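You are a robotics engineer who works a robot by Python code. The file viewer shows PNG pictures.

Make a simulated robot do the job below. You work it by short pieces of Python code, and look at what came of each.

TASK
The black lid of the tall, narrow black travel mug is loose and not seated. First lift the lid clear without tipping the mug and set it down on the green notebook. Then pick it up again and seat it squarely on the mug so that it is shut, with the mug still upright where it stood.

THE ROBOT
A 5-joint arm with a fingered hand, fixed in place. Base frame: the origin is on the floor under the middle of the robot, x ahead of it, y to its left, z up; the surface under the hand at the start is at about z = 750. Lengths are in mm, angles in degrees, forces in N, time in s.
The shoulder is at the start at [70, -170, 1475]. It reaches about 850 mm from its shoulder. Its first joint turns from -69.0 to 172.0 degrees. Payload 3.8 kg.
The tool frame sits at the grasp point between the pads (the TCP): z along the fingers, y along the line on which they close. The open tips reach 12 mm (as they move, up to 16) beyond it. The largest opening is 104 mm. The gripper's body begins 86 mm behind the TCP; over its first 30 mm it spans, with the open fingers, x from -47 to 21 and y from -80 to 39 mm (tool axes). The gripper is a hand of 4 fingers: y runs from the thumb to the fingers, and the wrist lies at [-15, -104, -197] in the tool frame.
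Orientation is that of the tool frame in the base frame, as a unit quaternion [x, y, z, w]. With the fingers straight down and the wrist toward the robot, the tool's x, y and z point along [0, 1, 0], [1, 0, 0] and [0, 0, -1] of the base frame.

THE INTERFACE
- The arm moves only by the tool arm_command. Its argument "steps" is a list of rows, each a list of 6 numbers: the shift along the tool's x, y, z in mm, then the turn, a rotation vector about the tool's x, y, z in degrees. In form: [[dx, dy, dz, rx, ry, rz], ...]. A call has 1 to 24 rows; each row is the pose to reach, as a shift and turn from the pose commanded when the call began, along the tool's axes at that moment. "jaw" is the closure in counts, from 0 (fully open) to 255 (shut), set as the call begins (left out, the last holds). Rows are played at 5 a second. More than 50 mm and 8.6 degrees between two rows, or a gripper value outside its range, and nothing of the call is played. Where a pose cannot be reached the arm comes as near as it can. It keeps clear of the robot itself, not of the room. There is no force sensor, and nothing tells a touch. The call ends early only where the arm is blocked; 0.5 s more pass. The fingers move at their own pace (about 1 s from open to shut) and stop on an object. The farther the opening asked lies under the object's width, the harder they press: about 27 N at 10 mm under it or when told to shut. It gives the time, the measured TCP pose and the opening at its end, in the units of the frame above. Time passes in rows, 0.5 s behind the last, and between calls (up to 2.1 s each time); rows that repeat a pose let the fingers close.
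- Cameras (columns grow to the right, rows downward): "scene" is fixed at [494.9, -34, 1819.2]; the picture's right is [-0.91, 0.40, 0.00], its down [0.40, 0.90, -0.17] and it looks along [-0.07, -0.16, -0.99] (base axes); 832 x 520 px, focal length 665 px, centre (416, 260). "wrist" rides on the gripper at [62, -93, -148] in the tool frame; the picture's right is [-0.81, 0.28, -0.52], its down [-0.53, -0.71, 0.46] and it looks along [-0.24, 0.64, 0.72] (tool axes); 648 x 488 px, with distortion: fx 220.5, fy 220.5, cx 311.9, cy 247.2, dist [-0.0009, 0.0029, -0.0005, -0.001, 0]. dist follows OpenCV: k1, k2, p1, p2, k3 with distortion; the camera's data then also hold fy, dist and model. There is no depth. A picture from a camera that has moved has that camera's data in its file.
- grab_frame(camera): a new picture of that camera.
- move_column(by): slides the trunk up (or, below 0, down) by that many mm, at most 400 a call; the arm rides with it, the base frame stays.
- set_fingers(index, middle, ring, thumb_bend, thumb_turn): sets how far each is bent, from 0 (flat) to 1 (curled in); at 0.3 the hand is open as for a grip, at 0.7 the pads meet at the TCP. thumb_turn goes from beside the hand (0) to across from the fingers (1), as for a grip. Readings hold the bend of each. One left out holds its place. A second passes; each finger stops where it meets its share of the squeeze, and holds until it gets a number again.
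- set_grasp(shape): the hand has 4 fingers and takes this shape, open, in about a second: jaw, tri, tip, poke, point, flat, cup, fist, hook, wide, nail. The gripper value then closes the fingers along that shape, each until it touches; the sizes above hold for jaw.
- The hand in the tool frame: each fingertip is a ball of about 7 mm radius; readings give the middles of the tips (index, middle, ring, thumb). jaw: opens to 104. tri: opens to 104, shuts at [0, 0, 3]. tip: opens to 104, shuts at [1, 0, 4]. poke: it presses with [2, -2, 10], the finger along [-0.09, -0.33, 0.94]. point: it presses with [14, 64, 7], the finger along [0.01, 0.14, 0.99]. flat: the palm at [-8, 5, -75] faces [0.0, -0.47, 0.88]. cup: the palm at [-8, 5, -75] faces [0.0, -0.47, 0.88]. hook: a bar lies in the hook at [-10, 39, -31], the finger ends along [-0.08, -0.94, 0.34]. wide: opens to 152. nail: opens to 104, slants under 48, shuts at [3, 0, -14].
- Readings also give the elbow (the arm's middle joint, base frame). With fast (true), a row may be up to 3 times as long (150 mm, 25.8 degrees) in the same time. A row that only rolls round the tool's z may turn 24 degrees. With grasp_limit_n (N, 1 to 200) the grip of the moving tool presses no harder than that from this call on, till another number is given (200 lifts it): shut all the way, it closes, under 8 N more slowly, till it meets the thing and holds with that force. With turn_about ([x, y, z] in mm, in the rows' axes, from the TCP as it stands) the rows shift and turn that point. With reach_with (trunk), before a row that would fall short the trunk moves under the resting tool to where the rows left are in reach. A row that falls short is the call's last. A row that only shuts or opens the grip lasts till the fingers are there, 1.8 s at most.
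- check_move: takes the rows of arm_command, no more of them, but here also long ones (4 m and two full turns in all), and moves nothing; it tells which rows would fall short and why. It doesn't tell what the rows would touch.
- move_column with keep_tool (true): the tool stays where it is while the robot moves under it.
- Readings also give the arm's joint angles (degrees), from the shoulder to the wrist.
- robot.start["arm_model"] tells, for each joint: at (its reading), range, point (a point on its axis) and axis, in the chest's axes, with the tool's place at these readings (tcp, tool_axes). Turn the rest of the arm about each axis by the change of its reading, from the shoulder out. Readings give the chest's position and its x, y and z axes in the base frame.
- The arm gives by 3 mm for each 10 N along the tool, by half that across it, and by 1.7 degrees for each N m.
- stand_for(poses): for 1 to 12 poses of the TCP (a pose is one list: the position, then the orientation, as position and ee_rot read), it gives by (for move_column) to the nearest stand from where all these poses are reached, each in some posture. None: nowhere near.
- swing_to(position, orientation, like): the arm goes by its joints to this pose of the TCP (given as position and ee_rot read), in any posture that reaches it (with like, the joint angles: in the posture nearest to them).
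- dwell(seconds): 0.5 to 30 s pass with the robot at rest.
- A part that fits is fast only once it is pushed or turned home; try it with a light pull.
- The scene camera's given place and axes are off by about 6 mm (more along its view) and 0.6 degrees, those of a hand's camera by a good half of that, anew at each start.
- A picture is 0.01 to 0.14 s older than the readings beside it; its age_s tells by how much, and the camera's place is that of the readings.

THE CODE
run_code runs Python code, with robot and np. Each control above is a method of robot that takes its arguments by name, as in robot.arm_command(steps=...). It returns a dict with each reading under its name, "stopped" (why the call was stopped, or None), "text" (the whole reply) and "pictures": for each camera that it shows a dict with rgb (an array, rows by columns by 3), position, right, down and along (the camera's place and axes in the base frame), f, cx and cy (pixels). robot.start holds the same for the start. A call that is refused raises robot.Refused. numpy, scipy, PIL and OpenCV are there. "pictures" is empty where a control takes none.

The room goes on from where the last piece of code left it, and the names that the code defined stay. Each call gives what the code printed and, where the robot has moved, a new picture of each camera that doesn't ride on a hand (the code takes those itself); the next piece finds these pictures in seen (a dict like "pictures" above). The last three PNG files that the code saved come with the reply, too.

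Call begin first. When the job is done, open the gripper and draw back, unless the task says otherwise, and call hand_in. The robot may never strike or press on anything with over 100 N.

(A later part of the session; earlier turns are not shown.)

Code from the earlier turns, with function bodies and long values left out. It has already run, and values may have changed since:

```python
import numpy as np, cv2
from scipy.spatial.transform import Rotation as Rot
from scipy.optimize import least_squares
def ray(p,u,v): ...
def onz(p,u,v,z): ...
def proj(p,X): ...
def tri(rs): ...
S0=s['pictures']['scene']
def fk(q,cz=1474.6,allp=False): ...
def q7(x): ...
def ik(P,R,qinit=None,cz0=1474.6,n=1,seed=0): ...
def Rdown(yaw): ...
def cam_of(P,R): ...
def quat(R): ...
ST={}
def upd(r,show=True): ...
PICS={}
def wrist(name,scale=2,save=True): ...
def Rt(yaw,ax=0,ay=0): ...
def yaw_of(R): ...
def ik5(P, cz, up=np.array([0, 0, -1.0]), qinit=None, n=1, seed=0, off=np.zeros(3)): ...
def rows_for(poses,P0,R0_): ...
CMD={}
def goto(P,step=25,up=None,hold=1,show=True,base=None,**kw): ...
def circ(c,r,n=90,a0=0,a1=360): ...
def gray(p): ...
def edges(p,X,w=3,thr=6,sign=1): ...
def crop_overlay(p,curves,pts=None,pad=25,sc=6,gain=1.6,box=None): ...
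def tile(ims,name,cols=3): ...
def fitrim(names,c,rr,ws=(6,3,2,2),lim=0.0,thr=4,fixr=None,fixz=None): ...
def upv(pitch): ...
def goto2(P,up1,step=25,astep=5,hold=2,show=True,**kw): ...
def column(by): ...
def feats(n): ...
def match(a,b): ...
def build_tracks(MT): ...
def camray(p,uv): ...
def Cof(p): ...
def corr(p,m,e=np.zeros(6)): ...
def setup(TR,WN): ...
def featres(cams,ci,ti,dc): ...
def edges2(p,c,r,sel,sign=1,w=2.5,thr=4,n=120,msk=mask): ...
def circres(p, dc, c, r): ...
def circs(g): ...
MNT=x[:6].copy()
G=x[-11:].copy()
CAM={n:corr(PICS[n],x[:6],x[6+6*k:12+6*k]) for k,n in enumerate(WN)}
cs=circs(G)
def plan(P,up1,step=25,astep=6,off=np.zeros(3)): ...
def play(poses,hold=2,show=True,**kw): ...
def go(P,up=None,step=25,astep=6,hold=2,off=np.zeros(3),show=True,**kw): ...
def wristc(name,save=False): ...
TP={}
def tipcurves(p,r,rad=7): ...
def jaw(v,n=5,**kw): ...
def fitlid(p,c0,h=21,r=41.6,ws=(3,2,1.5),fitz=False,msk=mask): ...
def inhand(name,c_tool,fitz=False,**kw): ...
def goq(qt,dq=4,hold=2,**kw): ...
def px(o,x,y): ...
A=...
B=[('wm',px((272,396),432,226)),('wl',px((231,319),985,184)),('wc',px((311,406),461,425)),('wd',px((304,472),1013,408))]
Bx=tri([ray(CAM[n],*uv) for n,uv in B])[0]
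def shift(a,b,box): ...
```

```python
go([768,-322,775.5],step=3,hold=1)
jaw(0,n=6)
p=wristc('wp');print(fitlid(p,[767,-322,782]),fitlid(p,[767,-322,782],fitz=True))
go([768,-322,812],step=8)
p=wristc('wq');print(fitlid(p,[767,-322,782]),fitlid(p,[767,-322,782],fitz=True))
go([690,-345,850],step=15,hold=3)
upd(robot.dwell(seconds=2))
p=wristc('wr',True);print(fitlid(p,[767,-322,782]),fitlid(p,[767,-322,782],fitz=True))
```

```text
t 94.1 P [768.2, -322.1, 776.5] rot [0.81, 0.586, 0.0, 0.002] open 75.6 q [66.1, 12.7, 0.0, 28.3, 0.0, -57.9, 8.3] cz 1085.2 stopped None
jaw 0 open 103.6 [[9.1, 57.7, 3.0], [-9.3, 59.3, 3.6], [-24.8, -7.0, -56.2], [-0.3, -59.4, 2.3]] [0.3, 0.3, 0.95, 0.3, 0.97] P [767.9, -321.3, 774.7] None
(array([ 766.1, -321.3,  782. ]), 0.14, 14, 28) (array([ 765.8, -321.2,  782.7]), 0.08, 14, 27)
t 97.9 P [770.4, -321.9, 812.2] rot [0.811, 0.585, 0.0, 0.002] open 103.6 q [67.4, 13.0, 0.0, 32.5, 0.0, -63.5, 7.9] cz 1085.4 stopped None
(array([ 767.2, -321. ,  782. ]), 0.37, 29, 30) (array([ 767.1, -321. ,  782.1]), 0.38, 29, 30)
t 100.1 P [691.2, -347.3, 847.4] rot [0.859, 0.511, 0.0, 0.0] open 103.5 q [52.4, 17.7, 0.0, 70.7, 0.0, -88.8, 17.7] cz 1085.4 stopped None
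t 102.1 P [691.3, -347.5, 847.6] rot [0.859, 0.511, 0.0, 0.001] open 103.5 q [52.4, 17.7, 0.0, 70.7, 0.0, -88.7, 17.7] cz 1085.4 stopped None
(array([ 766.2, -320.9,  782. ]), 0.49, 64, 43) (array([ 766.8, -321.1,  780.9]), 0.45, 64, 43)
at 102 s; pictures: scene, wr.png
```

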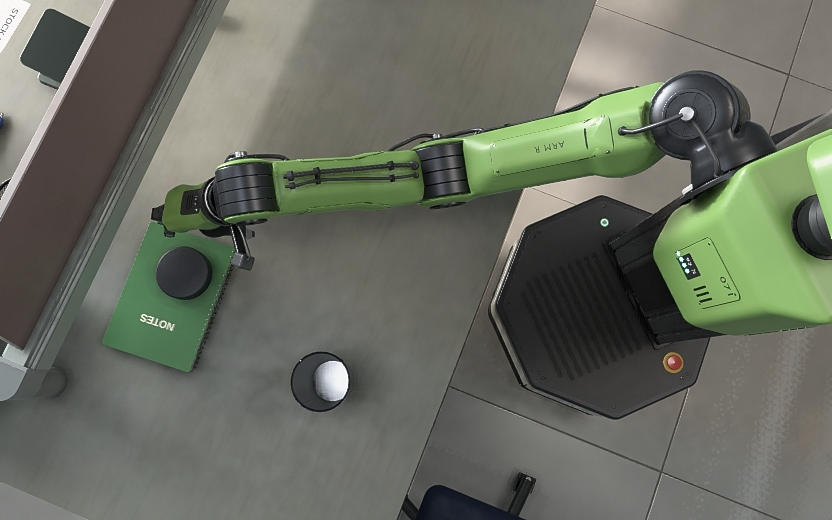

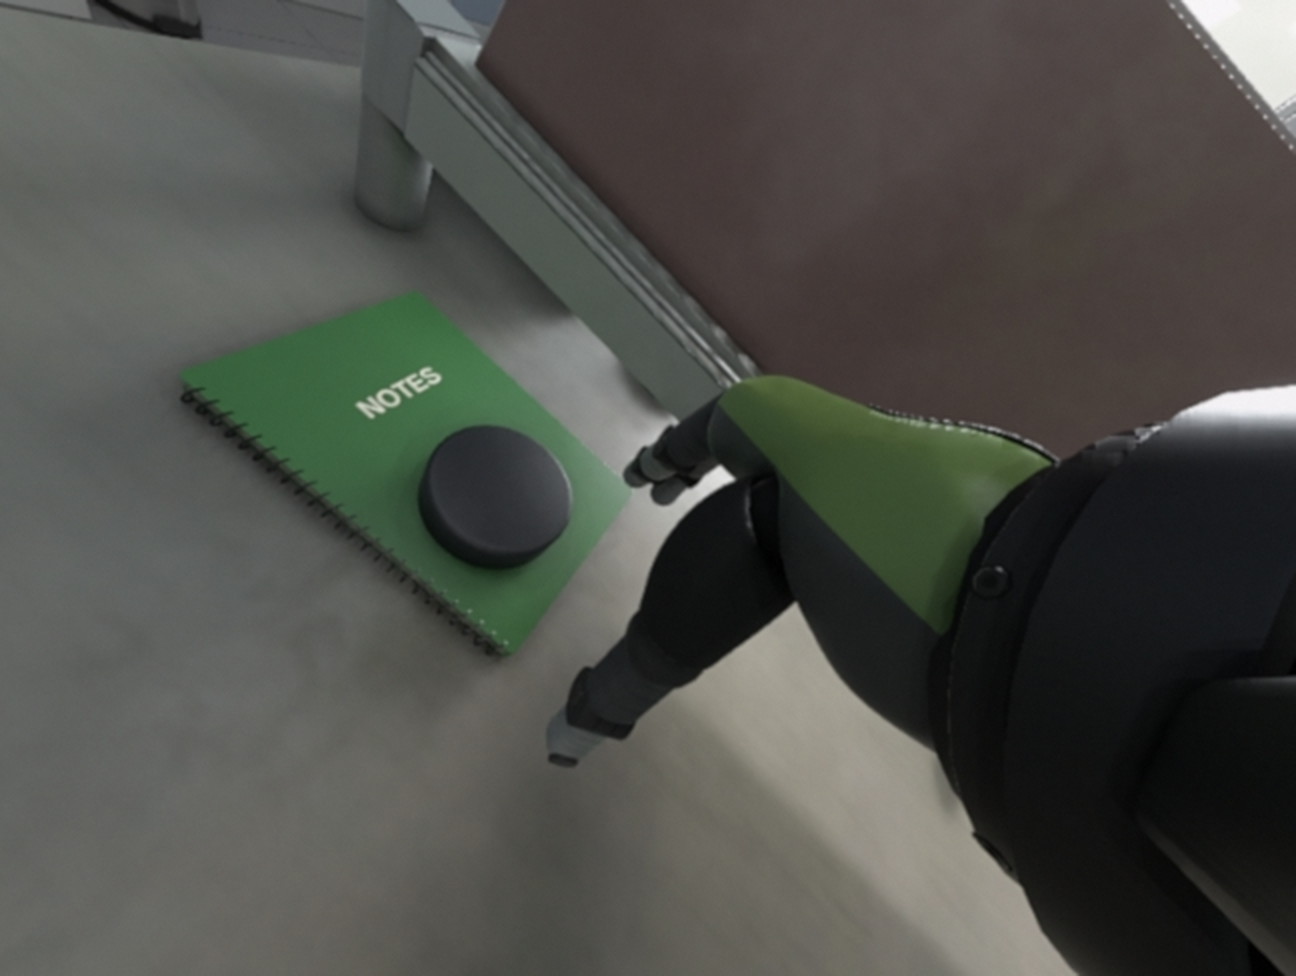

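```python
upd(robot.dwell(seconds=3))
go([766,-321,820],step=15)
go([766,-321,790],step=8,hold=2)
p=wristc('ws');c=fitlid(p,[766.5,-321,782]);print(c,ST['R'].T@(c[0]-ST['P']))
go([766,-321,777.5],step=4,hold=3)
p=wristc('wt');c=fitlid(p,[766.5,-321,782]);print(c,ST['R'].T@(c[0]-ST['P']))
tile([crop_overlay(p,[circ(c[0],41.6,60),circ(c[0]-[0,0,21],41.6,60),tipcurves(p,ST['r'])],box=(225,210,375,395),sc=5,gain=2)],'fit.png')
```

```text
t 105.1 P [691.3, -347.5, 847.6] rot [0.859, 0.511, 0.0, 0.001] open 103.5 q [52.4, 17.7, 0.0, 70.7, 0.0, -88.7, 17.7] cz 1085.4 stopped None
t 106.8 P [768.0, -321.3, 817.6] rot [0.812, 0.583, 0.0, 0.001] open 103.5 q [67.0, 13.0, 0.0, 35.0, 0.0, -65.7, 8.2] cz 1085.4 stopped None
t 108.1 P [767.2, -319.5, 789.4] rot [0.812, 0.583, 0.001, 0.0] open 103.5 q [65.7, 12.8, 0.0, 31.5, 0.0, -61.0, 8.6] cz 1085.4 stopped None
(array([ 766.4, -321.7,  782. ]), 0.15, 24, 29) [-2.3 -0.1  7.4]
t 109.6 P [767.8, -320.4, 775.3] rot [0.811, 0.585, 0.001, 0.0] open 103.5 q [65.9, 12.7, 0.0, 28.7, 0.0, -58.4, 8.6] cz 1085.4 stopped None
(array([ 766.5, -322.9,  782. ]), 0.13, 15, 27) [-2.8 -0.5 -6.7]
at 110 s; pictures: scene, fit.png
```

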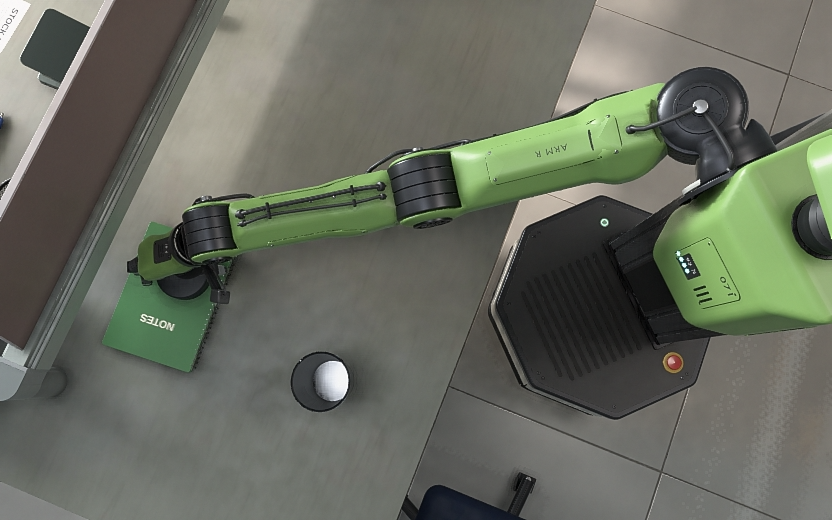

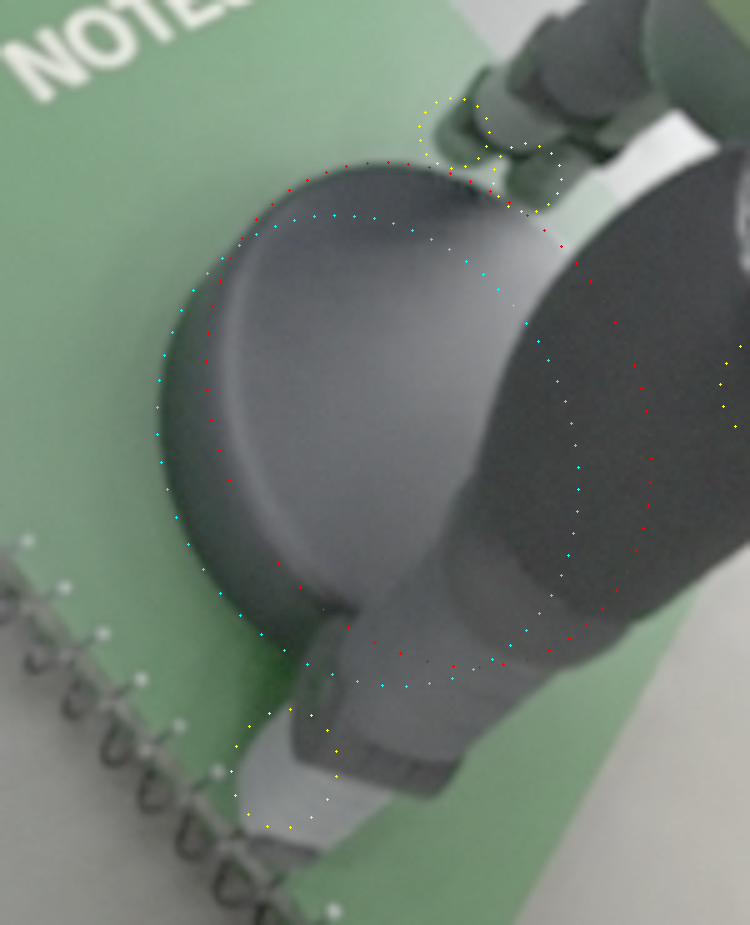

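```python
ps=np.array([TP[n][1].T@(PICS[n]['position']-TP[n][0]) for n in TP if n[0]=='w'])
Rs=Rot.from_matrix(np.array([TP[n][1].T@Cof(PICS[n]) for n in TP if n[0]=='w']))
print(ps.mean(0),ps.std(0).round(2).tolist(),np.degrees((Rs*Rs.mean().inv()).as_rotvec().std(0)).round(2).tolist())
CPm,CRm=ps.mean(0),Rs.mean().as_matrix()
FL=np.diag([1.,-1,-1])   # "hand frame": tool frame flipped so that z is up
def handcam(n):
    C=FL@CRm;o=dict(PICS[n]);o.update(position=FL@CPm,right=C[:,0],down=C[:,1],along=C[:,2]);return corr(o,MNT)
for n in ['wh','wi','wj','wk','wl','wm','wn779','wo','wp','wt']:
    print(n,fitlid(handcam(n),[-1,1,5.8],fitz=True))
go(CMD['P']+[-0.7,-1.3,1.0],step=3,hold=3)
r=jaw(120,n=8,grasp_limit_n=15);ZPICK2=ST['P'][2]
wristc('wu');print(fitlid(handcam('wu'),[-1,1,5.8],fitz=True))
go(CMD['P']+[0,0,16],step=4,hold=0)
go([755,-318,830],step=10)
wristc('wv');print(fitlid(handcam('wv'),[-1,1,5.8],fitz=True),ST['r']['fingertips'])
```

```text
[  62.3  -92.8 -148.4] [1.02, 0.54, 0.76] [0.08, 0.08, 0.08]
wh (array([ 0.7, -1.4,  2.5]), 0.15, 17, 23)
wi (array([-0.4,  2. ,  7.6]), 0.22, 15, 22)
wj (array([-0.5,  1.4,  6.7]), 0.13, 15, 28)
wk (array([-0.5,  1.6,  6.8]), 0.11, 15, 29)
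wl (array([-1.2,  1.1,  5.3]), 0.12, 14, 29)
wm (array([-1.2,  1.2,  5.5]), 0.08, 15, 29)
wn779 (array([-1.1,  1.4,  5.7]), 0.11, 15, 29)
wo (array([-1.2,  1.5,  6.2]), 0.13, 15, 29)
wp (array([-1.3,  1.6,  8. ]), 0.12, 14, 28)
wt (array([-1.3,  1.3,  6.1]), 0.11, 14, 27)
t 110.5 P [767.3, -321.9, 777.8] rot [0.812, 0.584, 0.001, 0.001] open 103.5 q [65.9, 12.8, 0.0, 29.0, 0.0, -58.6, 8.6] cz 1085.4 stopped None
jaw 120 open 74.8 [[8.6, 44.2, 3.6], [-9.1, 45.1, 3.5], [-24.5, -4.8, -65.5], [-1.0, -45.2, 3.9]] [0.41, 0.41, 1.0, 0.42, 0.99] P [767.3, -321.9, 777.7] None
(array([-0.6,  1.4,  5.5]), 0.1, 15, 29)
t 114.3 P [766.8, -322.7, 793.9] rot [0.812, 0.583, 0.0, 0.001] open 74.1 q [65.4, 12.9, 0.0, 33.2, 0.0, -62.4, 8.6] cz 1085.4 stopped None
t 115.6 P [756.7, -317.2, 830.1] rot [0.815, 0.58, 0.0, 0.001] open 74.1 q [63.6, 13.1, 0.0, 44.4, 0.0, -71.9, 9.3] cz 1085.4 stopped None
(array([-0.5,  1.3,  5.4]), 0.11, 15, 28) [[8.6, 44.2, 3.6], [-9.1, 45.1, 3.5], [-25.3, -3.1, -66.2], [0.2, -45.8, 3.8]]
at 116 s; pictures: scene
```

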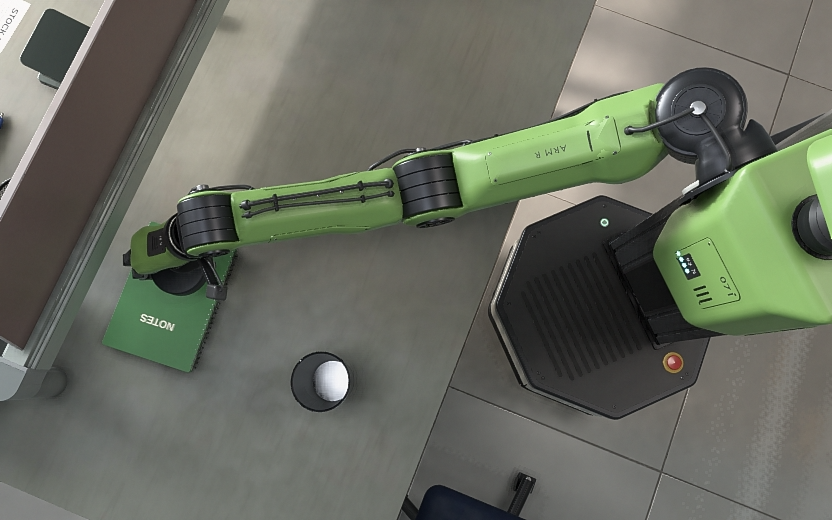

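```python
go([720,-298,845],step=15)
column(280)
go([640,-170,1020],step=22,hold=0)
go([614.5,-72,975],step=18,hold=3)
p=wristc('x1');print(fitlid(handcam('x1'),[-1,1,5.8],fitz=True))
go([614.5,-72,945],step=10,hold=3)
p=wristc('x2');print(fitlid(handcam('x2'),[-1,1,5.8],fitz=True))
tile([crop_overlay(CAM[n],[circ(*cs['A'],60),circ(*cs['B'],60)],box=(195,215,365,400),sc=5,gain=2) for n in ('x1','x2')],'fit.png')
```

```text
t 116.7 P [721.5, -296.9, 843.3] rot [0.818, 0.576, 0.001, 0.001] open 74.1 q [55.7, 12.5, 0.0, 64.1, 0.0, -83.9, 11.6] cz 1085.4 stopped None
t 120.8 P [722.9, -296.9, 1122.5] rot [0.817, 0.577, 0.0, 0.0] open 74.8 q [56.0, 12.5, 0.0, 64.1, 0.0, -84.2, 11.5] cz 1362.5 stopped None
t 123.0 P [640.0, -170.0, 1020.3] rot [0.724, 0.689, 0.001, -0.001] open 73.8 q [32.7, 1.6, 0.0, 89.0, 0.0, -84.8, 2.5] cz 1362.6 stopped None
t 125.5 P [615.9, -71.6, 975.1] rot [0.614, 0.79, 0.001, -0.001] open 72.5 q [27.1, -8.8, 0.0, 88.1, 0.0, -79.1, -12.8] cz 1362.5 stopped None
(array([-0. ,  1.4,  6. ]), 0.24, 15, 22)
t 126.8 P [613.6, -71.9, 946.0] rot [0.618, 0.786, 0.0, -0.001] open 72.5 q [25.5, -8.5, 0.0, 84.9, 0.0, -74.4, -12.6] cz 1362.5 stopped None
(array([-0.3,  1.5,  6.2]), 0.23, 15, 14)
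at 127 s; pictures: scene, fit.png
```

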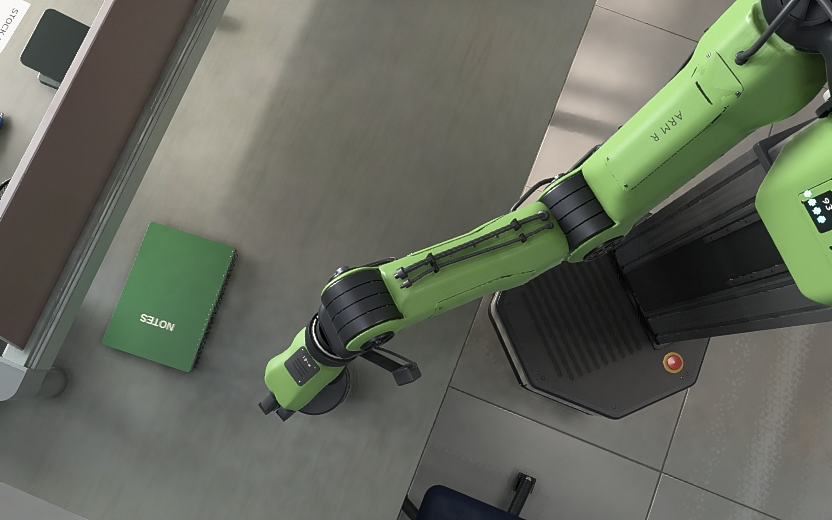

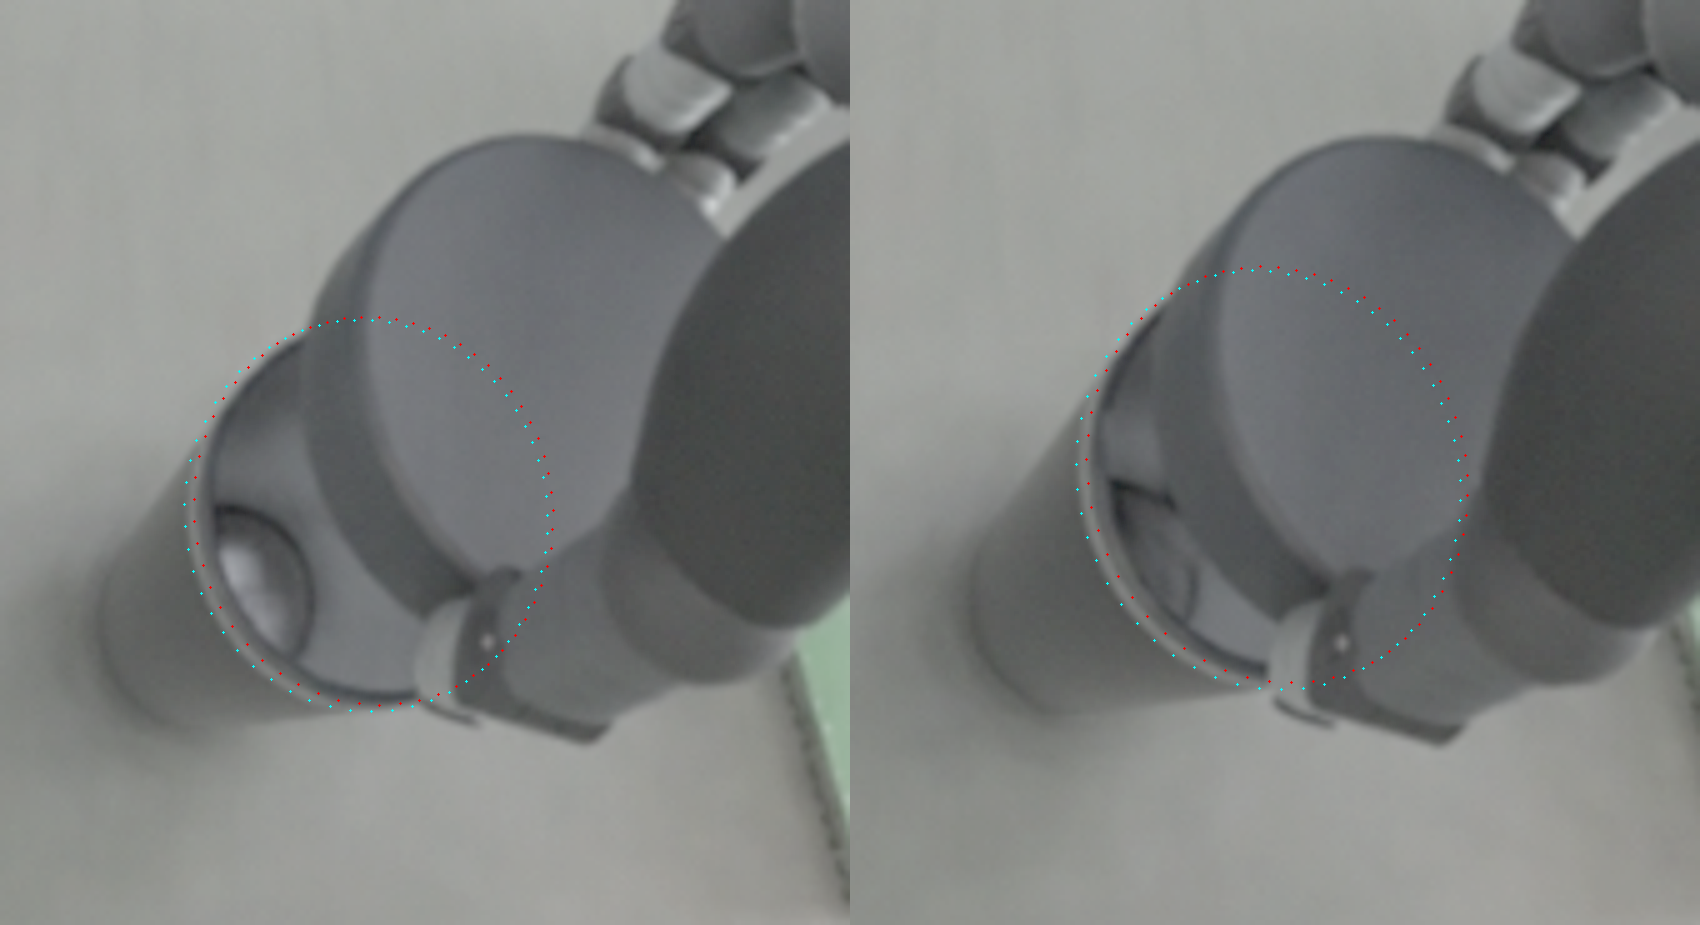

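```python
LT=np.array([-0.5,-1.3,-5.4])   # lid top centre in the tool frame
def lidmask(n):
    h=handcam(n);c=FL@LT;uv=np.vstack([proj(h,circ(c,41.6)),proj(h,circ(c-[0,0,21],41.6))])
    m=np.zeros((488,648),np.uint8);cv2.fillConvexPoly(m,cv2.convexHull(uv.round().astype(np.int32)),255)
    m=cv2.dilate(m,np.ones((5,5),np.uint8));m2=np.full((488,648),255,np.uint8);m2[m>0]=0
    m2[:,274:]=0;return m2
def worldcam(n):
    P,R=TP[n];C=R@CRm;o=dict(PICS[n]);o.update(position=P+R@CPm,right=C[:,0],down=C[:,1],along=C[:,2]);return corr(o,MNT)
def fitmug(n,c0=None,fitz=False,msk=None,useA=True):
    p=worldcam(n);msk=lidmask(n) if msk is None else msk;c=np.array(G[:3] if c0 is None else c0,float)
    for w in (2.2,1.5,1.2):
        e1=edges2(p,c,G[3],lambda s:s>-1,w=w,msk=msk,n=180,thr=3) if useA else np.zeros((0,2));e2=edges2(p,c-[0,0,4.1],G[5],lambda s:s>0.15,sign=-1,w=w,msk=msk,n=180,thr=2)
        def f(x):
            cc=np.r_[x[:2],x[2] if fitz else c[2]]
            return np.r_[circres(p,camray(p,e1),cc,G[3]) if len(e1) else [],circres(p,camray(p,e2),cc-[0,0,4.1],G[5]) if len(e2) else []]
        o=least_squares(f,c if fitz else c[:2],loss='soft_l1',f_scale=0.3);c[:len(o.x)]=o.x
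    P,R=TP[n];lb=P+R@(LT+[0,0,21])
    print(n,'mug',c,'rms',round(float(np.std(o.fun)),2),len(e1),len(e2),'mug - lid bottom',c-lb)
    return c,c-lb
for n in ('x1','x2'): fitmug(n);fitmug(n,fitz=True)
go([614.5,-72,925],step=6,hold=3)
p=wristc('x3');c,d=fitmug('x3');fitmug('x3',fitz=True)
tile([crop_overlay(worldcam('x3'),[circ(c,G[3],60),circ(c-[0,0,4.1],G[5],60)],box=(205,225,345,385),sc=6,gain=2),crop_overlay(p,[],box=(205,225,345,385),sc=6,gain=2)],'fit.png')
```

```text
x1 mug [613.9 -73.5 894.4] rms 0.19 74 41 mug - lid bottom [ -0.8  -1.1 -65.1]
x1 mug [613.8 -73.5 894.9] rms 0.19 74 41 mug - lid bottom [ -0.9  -1.1 -64.6]
x2 mug [612.4 -72.9 894.4] rms 0.15 57 42 mug - lid bottom [ -0.   -0.3 -36. ]
x2 mug [613.1 -73.2 892. ] rms 0.12 57 42 mug - lid bottom [  0.7  -0.5 -38.4]
t 128.3 P [615.5, -73.0, 926.7] rot [0.621, 0.784, 0.0, -0.001] open 74.8 q [24.8, -8.2, 0.0, 82.0, 0.0, -70.7, -12.2] cz 1362.5 stopped None
x3 mug [613.9 -73.9 894.4] rms 0.16 44 39 mug - lid bottom [ -0.4  -0.1 -16.7]
x3 mug [614.7 -74.1 892. ] rms 0.16 44 40 mug - lid bottom [  0.4  -0.3 -19.1]
at 128 s; pictures: scene, fit.png
```

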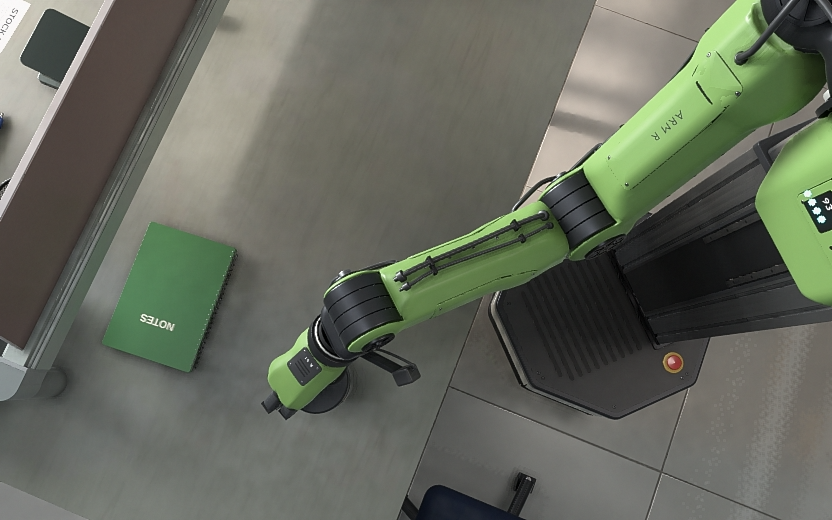

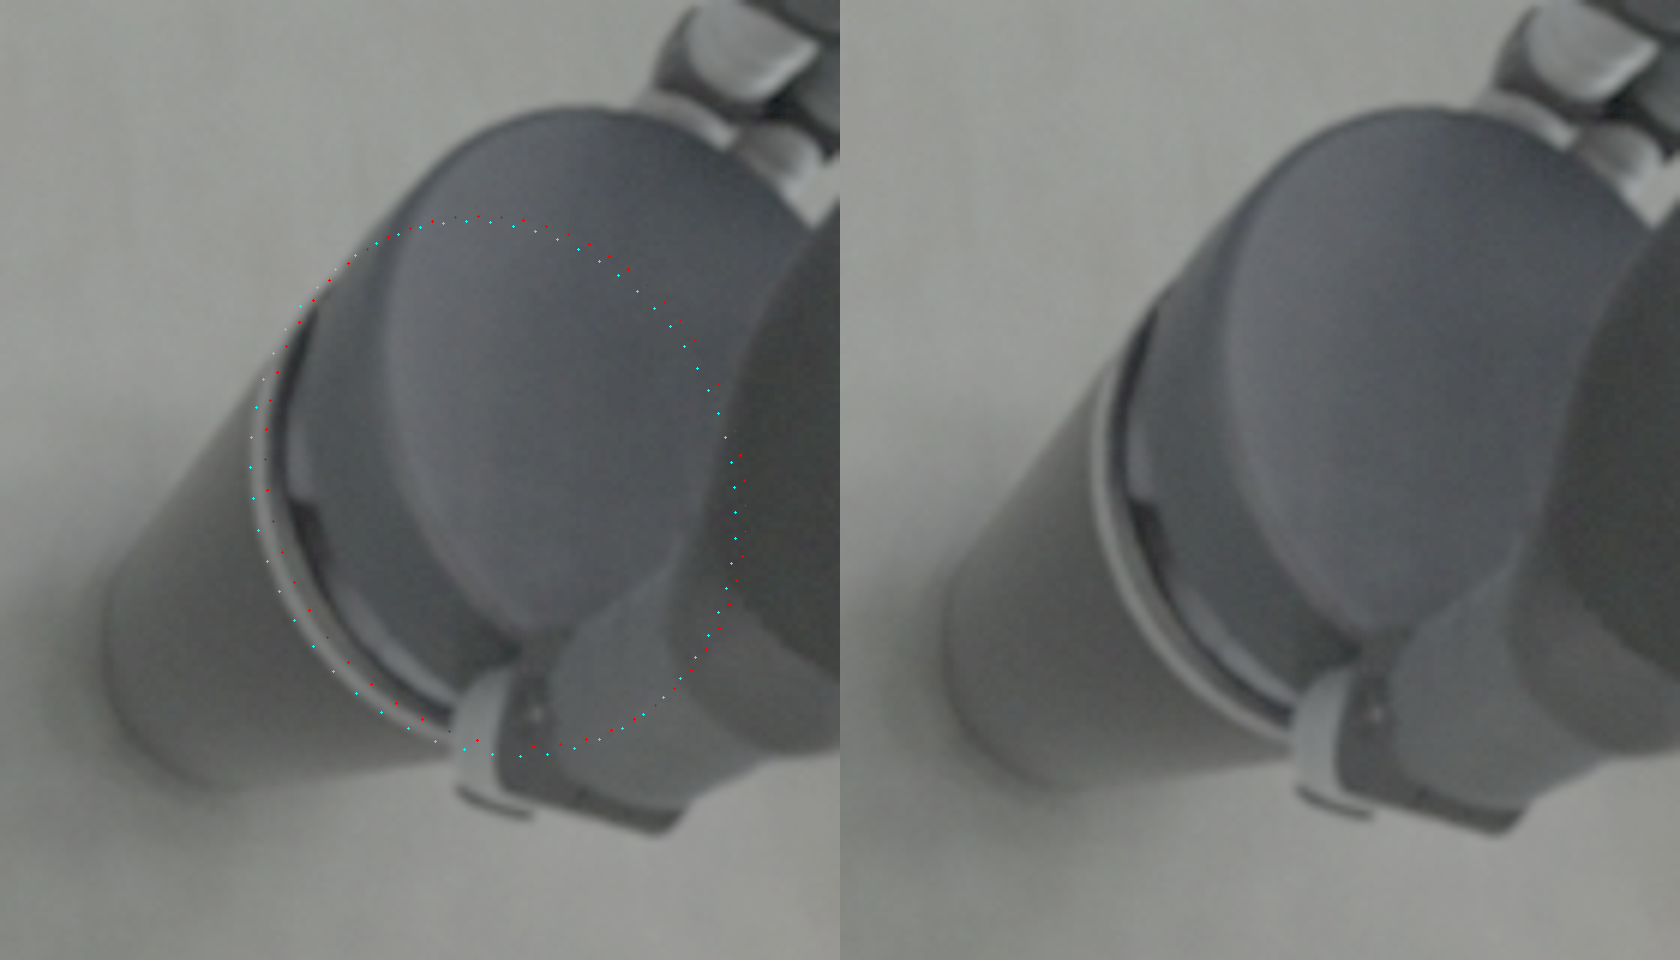

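```python
go([614.3,-72.2,917],step=3,hold=3)
p=wristc('x4');c,d=fitmug('x4')
go([614.3,-72.2,913],step=2,hold=3)
p=wristc('x5');c,d=fitmug('x5')
print('tilt',np.degrees(ST['R'][:2,2]).round(2).tolist())
tile([crop_overlay(CAM[n],[],box=(205,225,345,385),sc=6,gain=2) for n in ('x4','x5')],'fit.png')
```

```text
t 129.6 P [615.5, -73.2, 920.3] rot [0.621, 0.784, -0.001, 0.0] open 74.2 q [24.5, -8.2, 0.0, 81.0, 0.0, -69.5, -12.3] cz 1362.5 stopped None
x4 mug [614.8 -74.1 894.4] rms 0.16 34 37 mug - lid bottom [  0.5  -0.1 -10.3]
t 130.9 P [614.3, -73.0, 915.7] rot [0.621, 0.784, 0.0, -0.001] open 74.0 q [24.2, -8.1, 0.0, 80.6, 0.0, -68.7, -12.3] cz 1362.5 stopped None
x5 mug [614.4 -73.7 894.4] rms 0.07 0 34 mug - lid bottom [ 1.2  0.1 -5.7]
tilt [-0.09, 0.07]
at 131 s; pictures: scene, fit.png
```

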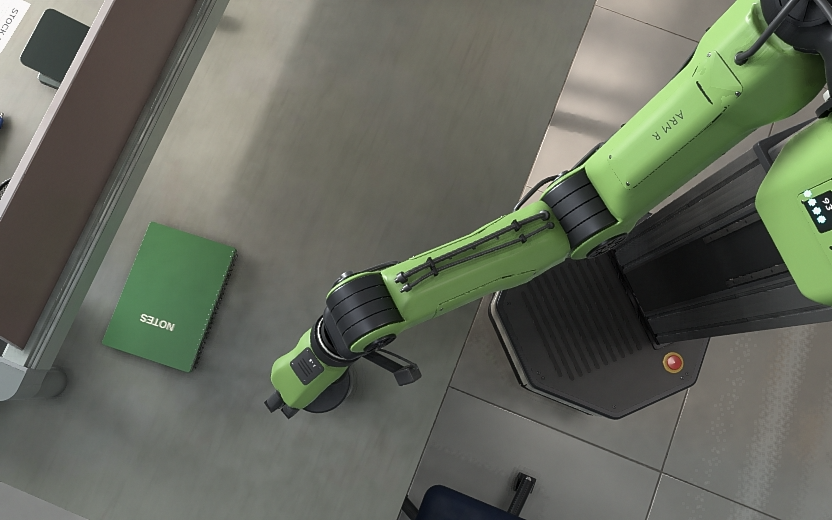

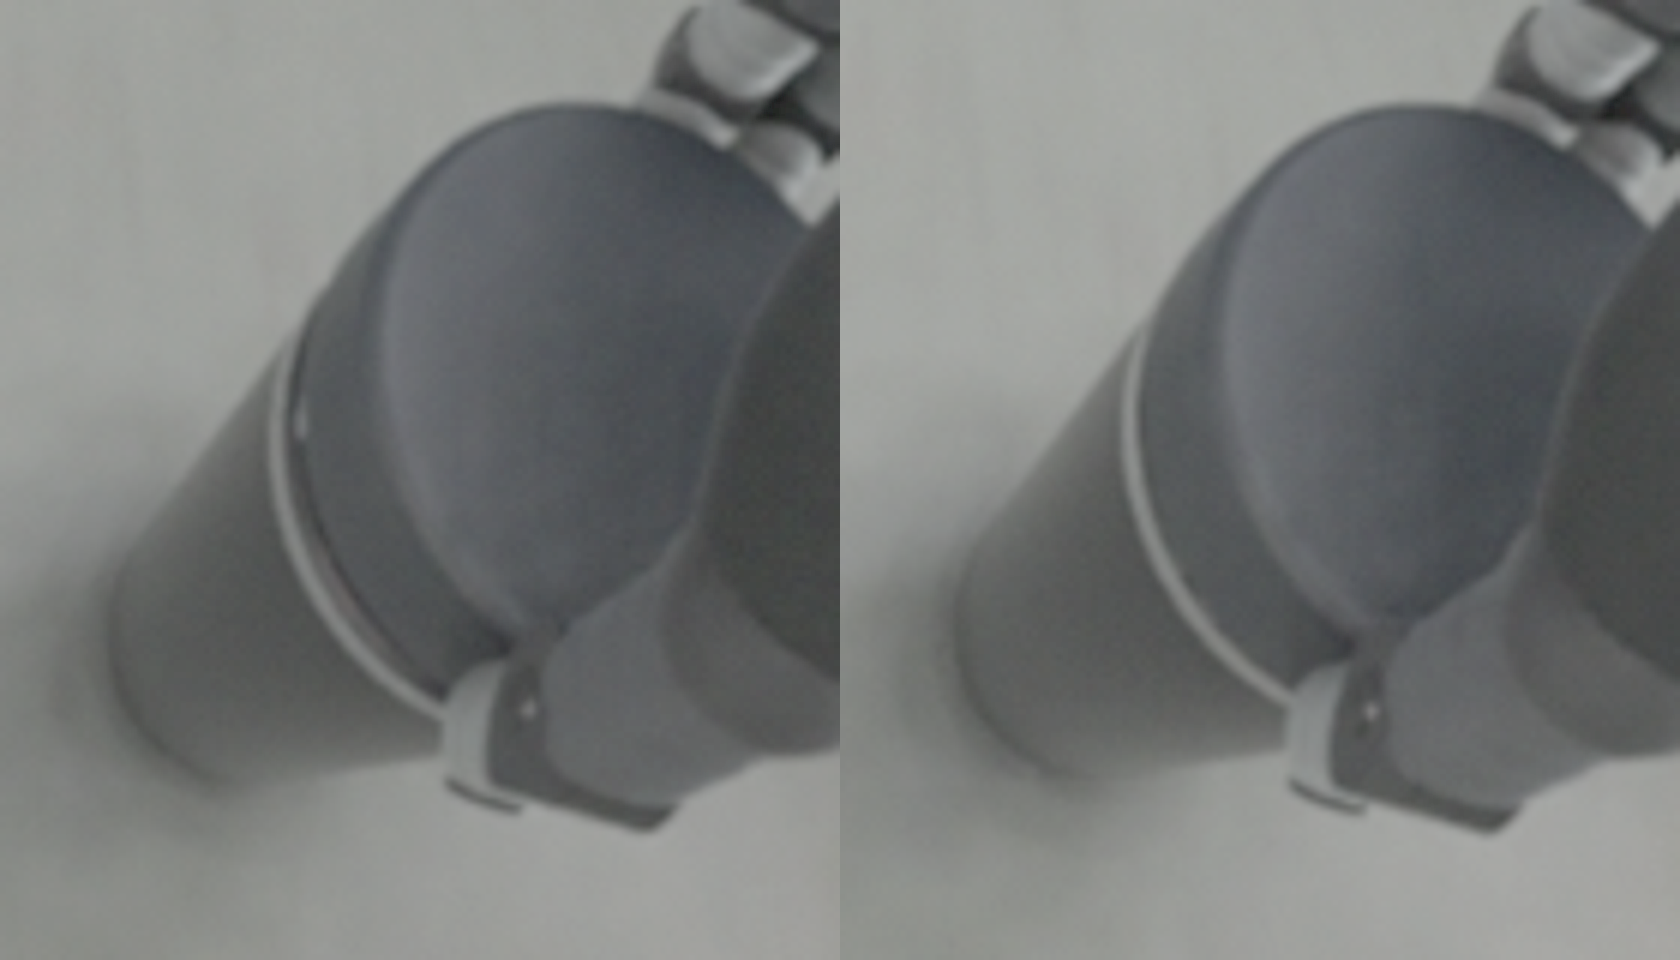

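```python
for a,b in [('wv','x1'),('x1','x2'),('x2','x3'),('x3','x4'),('x4','x5')]:
    print(a,b,'lid top',shift(a,b,(268,236,310,268)),'thumb',shift(a,b,(284,335,325,370)),'fingers',shift(a,b,(310,212,345,243)),'palm',shift(a,b,(355,180,420,230)))
def fitlidtop(n,z=5.4):
    h=handcam(n);c=np.array([-0.5,1.3,z]);m=np.full((488,648),255,np.uint8);m[:,311:]=0;m[300:]=0
    for w in (2.5,1.5):
        e=edges2(h,c,41.6,lambda s:s<-0.03,w=w,msk=m,n=240);d=camray(h,e)
        o=least_squares(lambda x:circres(h,d,np.r_[x,z],41.6),c[:2]);c[:2]=o.x
    return (FL@c).round(2).tolist(),len(e),round(np.std(o.fun),2)
for n in ('wv','x1','x2','x3','x4','x5'): print(n,fitlidtop(n))
print(ST['r']['text'])
```

```text
wv x1 lid top [0.57, -1.14] thumb [-0.62, -0.57] fingers [0.4, -0.21] palm [0.22, -0.2]
x1 x2 lid top [0.36, 0.32] thumb [0.81, 0.23] fingers [0.04, -0.01] palm [0.12, -0.1]
x2 x3 lid top [0.47, 0.71] thumb [1.23, 0.24] fingers [0.0, 0.04] palm [0.11, 0.01]
x3 x4 lid top [-0.66, -0.38] thumb [-1.56, -0.71] fingers [0.06, -0.07] palm [0.07, 0.06]
x4 x5 lid top [0.37, 0.07] thumb [0.5, 0.2] fingers [-0.01, -0.01] palm [0.09, -0.01]
wv ([-0.5, -1.26, -5.4], 34, np.float64(0.12))
x1 ([-0.3, -0.69, -5.4], 35, np.float64(0.06))
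x2 ([-0.62, -0.72, -5.4], 34, np.float64(0.06))
x3 ([-1.17, -1.09, -5.4], 34, np.float64(0.1))
x4 ([-0.55, -0.84, -5.4], 34, np.float64(0.07))
x5 ([-0.74, -0.85, -5.4], 34, np.float64(0.08))
t: 130.9
position: [614.3, -73.0, 915.7]
ee_rot: [0.621, 0.784, 0.0, -0.001]
opening: 74.0
shape: tri
bend: [0.41, 0.41, 1.0, 0.42, 0.99]
fingertips: [[8.6, 44.2, 3.6], [-9.1, 45.1, 3.5], [-25.3, -3.1, -66.2], [0.2, -45.9, 3.5]]
joint angles: [24.2, -8.1, 0.0, 80.6, 0.0, -68.7, -12.3]
elbow: [235.8, -120.4, 1068.5]
joints allow a turn about the tool's z of: [0.0, 0.0]
trunk travel left (down, up): [-818.0, 122.0]
chest position: [-0.2, -0.2, 1362.5]
chest axes: [[1.0, 0.0, -0.0001], [0.0, 1.0, 0.0001], [0.0001, -0.0001, 1.0]]
at 131 s; pictures: none, as the robot has not moved
```

```python
LT=np.array([-0.7,-0.9,-5.4])
last='x5'
for k,z in enumerate((911,909,907,905)):
    go([615.0,-72.1,z],step=2,hold=3)
    n='y%d'%k;p=wristc(n);fitmug(n,useA=False);print('   lid',fitlidtop(n),'mug base shift',shift(last,n,(212,300,250,365)));last=n
tile([crop_overlay(CAM['y%d'%k],[],box=(205,225,345,385),sc=3,gain=2) for k in range(4)],'fit.png',cols=4)
```

```text
t 132.0 P [615.5, -73.1, 912.7] rot [0.62, 0.784, 0.0, -0.001] open 74.0 q [24.3, -8.2, 0.0, 80.0, 0.0, -68.2, -12.3] cz 1362.5 stopped None
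y0 mug [614.7 -74.3 894.4] rms 0.08 0 25 mug - lid bottom [-0.  -0.3 -2.7]
   lid ([-0.73, -0.85, -5.4], 34, np.float64(0.07)) mug base shift [0.59, 0.26]
t 133.1 P [613.8, -70.6, 910.0] rot [0.62, 0.784, 0.001, -0.001] open 74.0 q [24.2, -8.2, 0.0, 79.6, 0.0, -67.7, -12.3] cz 1362.5 stopped None
numpy/_core/_methods.py:222: RuntimeWarning: Degrees of freedom <= 0 for slice
  ret = _var(a, axis=axis, dtype=dtype, out=out, ddof=ddof,
numpy/_core/_methods.py:180: RuntimeWarning: invalid value encountered in divide
  arrmean = um.true_divide(arrmean, div, out=arrmean,
numpy/_core/_methods.py:214: RuntimeWarning: invalid value encountered in scalar divide
  ret = ret.dtype.type(ret / rcount)
y1 mug [614.4 -72.1 894.4] rms nan 0 0 mug - lid bottom [ 1.4 -0.6  0. ]
   lid ([-0.73, -0.89, -5.4], 34, np.float64(0.07)) mug base shift [0.89, -0.11]
t 134.3 P [615.8, -71.7, 908.3] rot [0.622, 0.783, 0.0, 0.001] open 74.7 q [24.2, -8.1, 0.0, 79.3, 0.0, -67.4, -12.3] cz 1362.6 stopped None
y2 mug [614.1 -72.6 894.4] rms 0.0 0 3 mug - lid bottom [-1.   0.   1.7]
   lid ([-1.14, -0.92, -5.4], 34, np.float64(0.09)) mug base shift [-0.98, -0.45]
t 135.6 P [615.6, -71.9, 908.1] rot [0.622, 0.783, 0.0, 0.001] open 74.5 q [24.2, -8.1, 0.0, 79.2, 0.0, -67.2, -12.3] cz 1362.9 stopped None
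y3 mug [613.8 -71.8 894.4] rms 0.07 0 21 mug - lid bottom [-1.1  1.   1.9]
   lid ([-0.17, -0.94, -5.4], 36, np.float64(0.09)) mug base shift [-0.82, 0.11]
at 136 s; pictures: scene, fit.png
```

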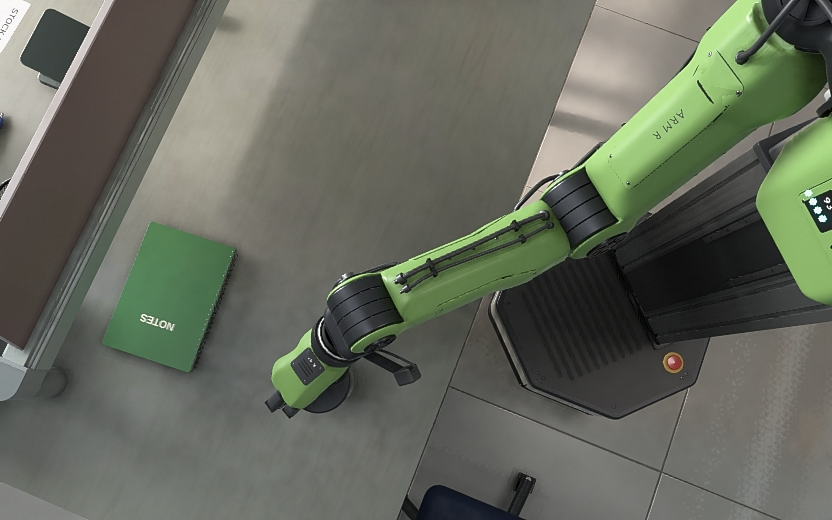

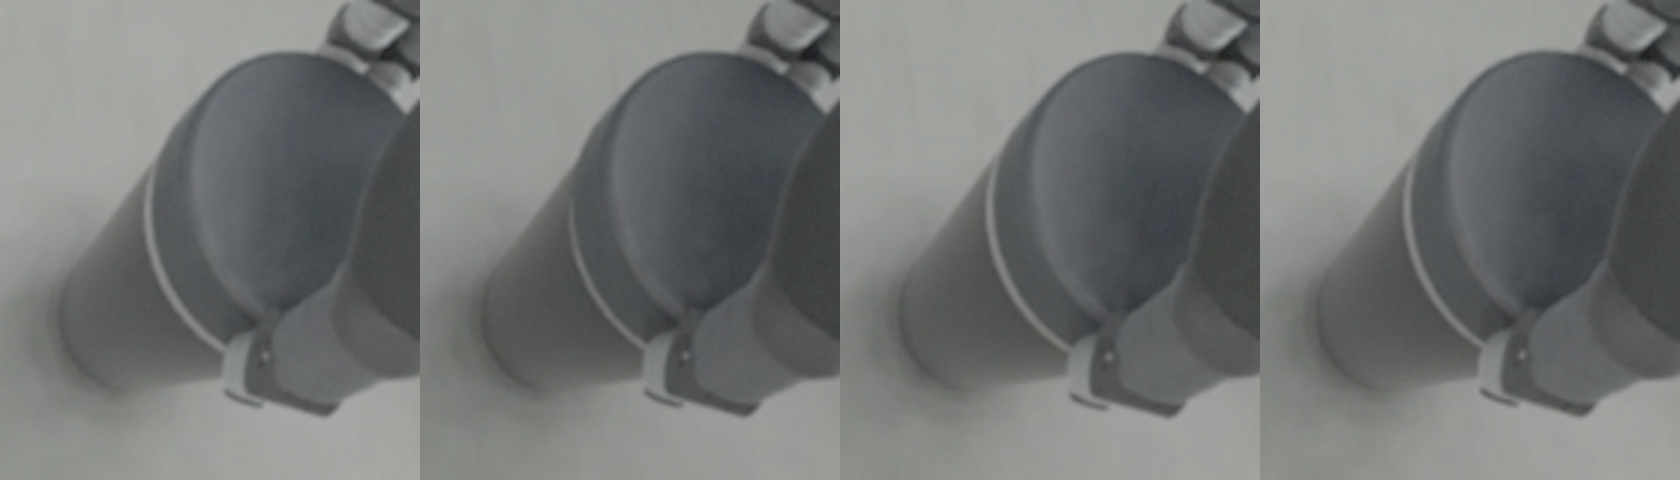

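```python
go([615.0,-72.1,902],step=1.5,hold=4)
p=wristc('y4');print('   lid',fitlidtop('y4'),'mug base shift',shift('y3','y4',(212,300,250,365)),ST['r']['fingertips'])
tile([crop_overlay(CAM[n],[],box=(205,225,345,385),sc=6,gain=2) for n in ('y3','y4')],'fit.png')
```

```text
t 137.1 P [615.9, -71.8, 907.8] rot [0.622, 0.783, 0.0, 0.002] open 74.6 q [24.3, -8.0, 0.0, 78.9, 0.0, -67.0, -12.2] cz 1362.1 stopped None
   lid ([-0.53, -0.83, -5.4], 34, np.float64(0.08)) mug base shift [0.28, 0.26] [[8.4, 43.3, 4.3], [-9.1, 45.1, 3.5], [-25.3, -3.1, -66.2], [0.2, -46.1, 2.3]]
at 137 s; pictures: scene, fit.png
```

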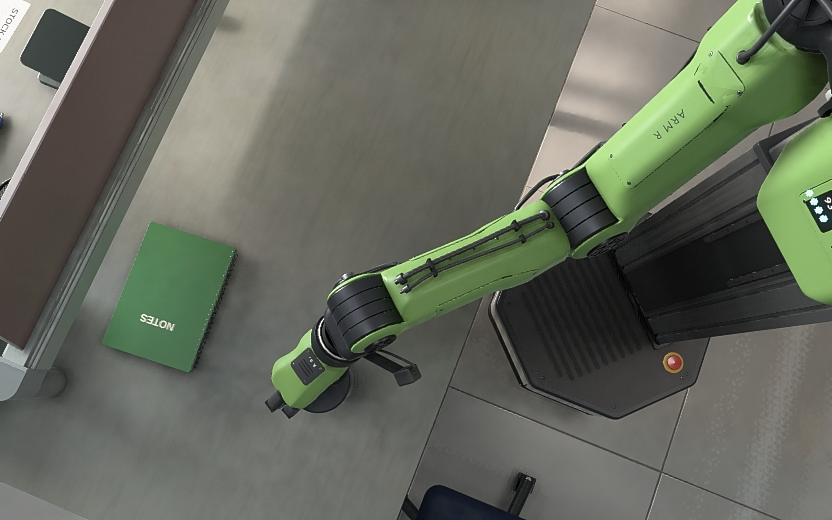

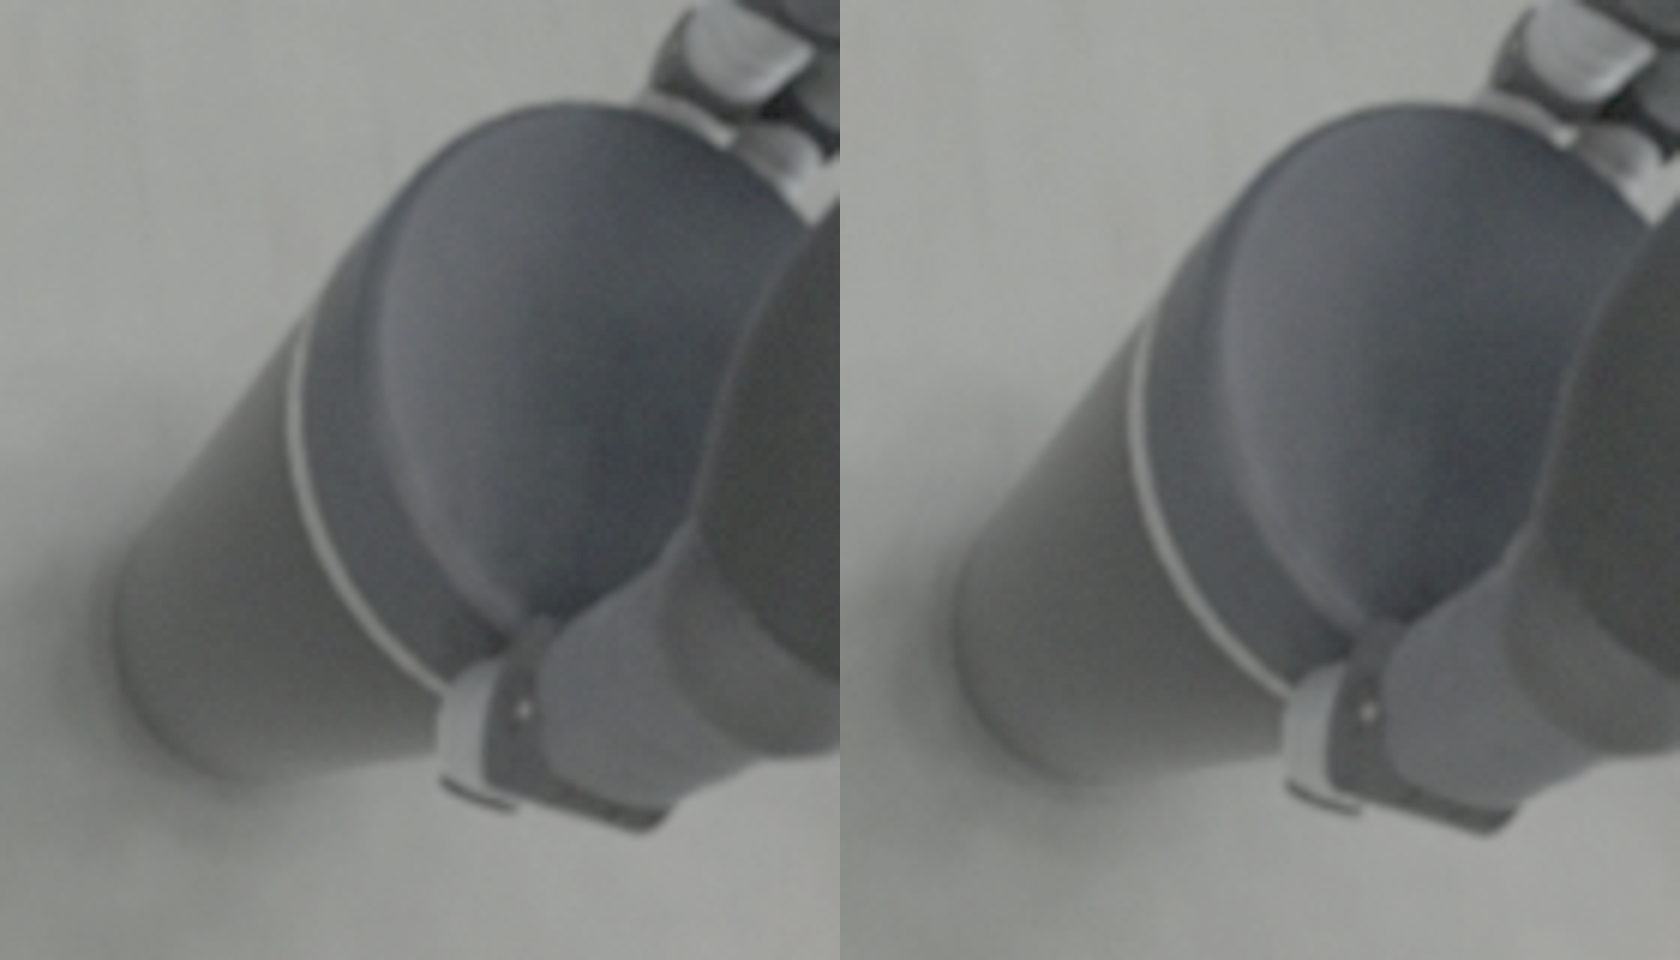

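```python
go([615.2,-72.1,907],step=2,hold=2)
jaw(0,n=6)
wristc('y5')
go([615.2,-72.1,960],step=8,hold=1)
go([560,-160,975],step=20,hold=3)
p=wristc('y6',True)
S2=robot.grab_frame(camera='scene')['pictures']['scene'];PICS['s2']=S2
tile([crop_overlay(CAM['y5'],[],box=(205,225,345,385),sc=5,gain=2),crop_overlay(S0,[],box=(275,335,365,425),sc=6,gain=2),crop_overlay(S2,[],box=(275,335,365,425),sc=6,gain=2)],'fit.png')
```

```text
t 138.2 P [616.7, -71.6, 909.6] rot [0.622, 0.783, -0.001, 0.0] open 74.8 q [24.5, -8.1, 0.0, 79.0, 0.0, -67.4, -12.3] cz 1362.5 stopped None
jaw 0 open 102.6 [[8.2, 56.9, 2.9], [-8.4, 58.9, 3.3], [-24.2, -6.7, -55.2], [0.0, -59.7, 2.4]] [0.31, 0.3, 0.95, 0.3, 0.97] P [616.9, -71.3, 909.3] None
t 142.2 P [615.5, -71.4, 961.1] rot [0.616, 0.788, 0.002, 0.0] open 102.6 q [26.3, -8.6, 0.0, 86.7, 0.0, -76.8, -12.5] cz 1362.5 stopped None
t 144.1 P [560.2, -160.1, 974.8] rot [0.715, 0.699, 0.0, 0.0] open 102.6 q [17.1, 0.7, 0.0, 104.8, 0.0, -84.9, 1.3] cz 1362.5 stopped None
at 144 s; pictures: scene, y6.png
```

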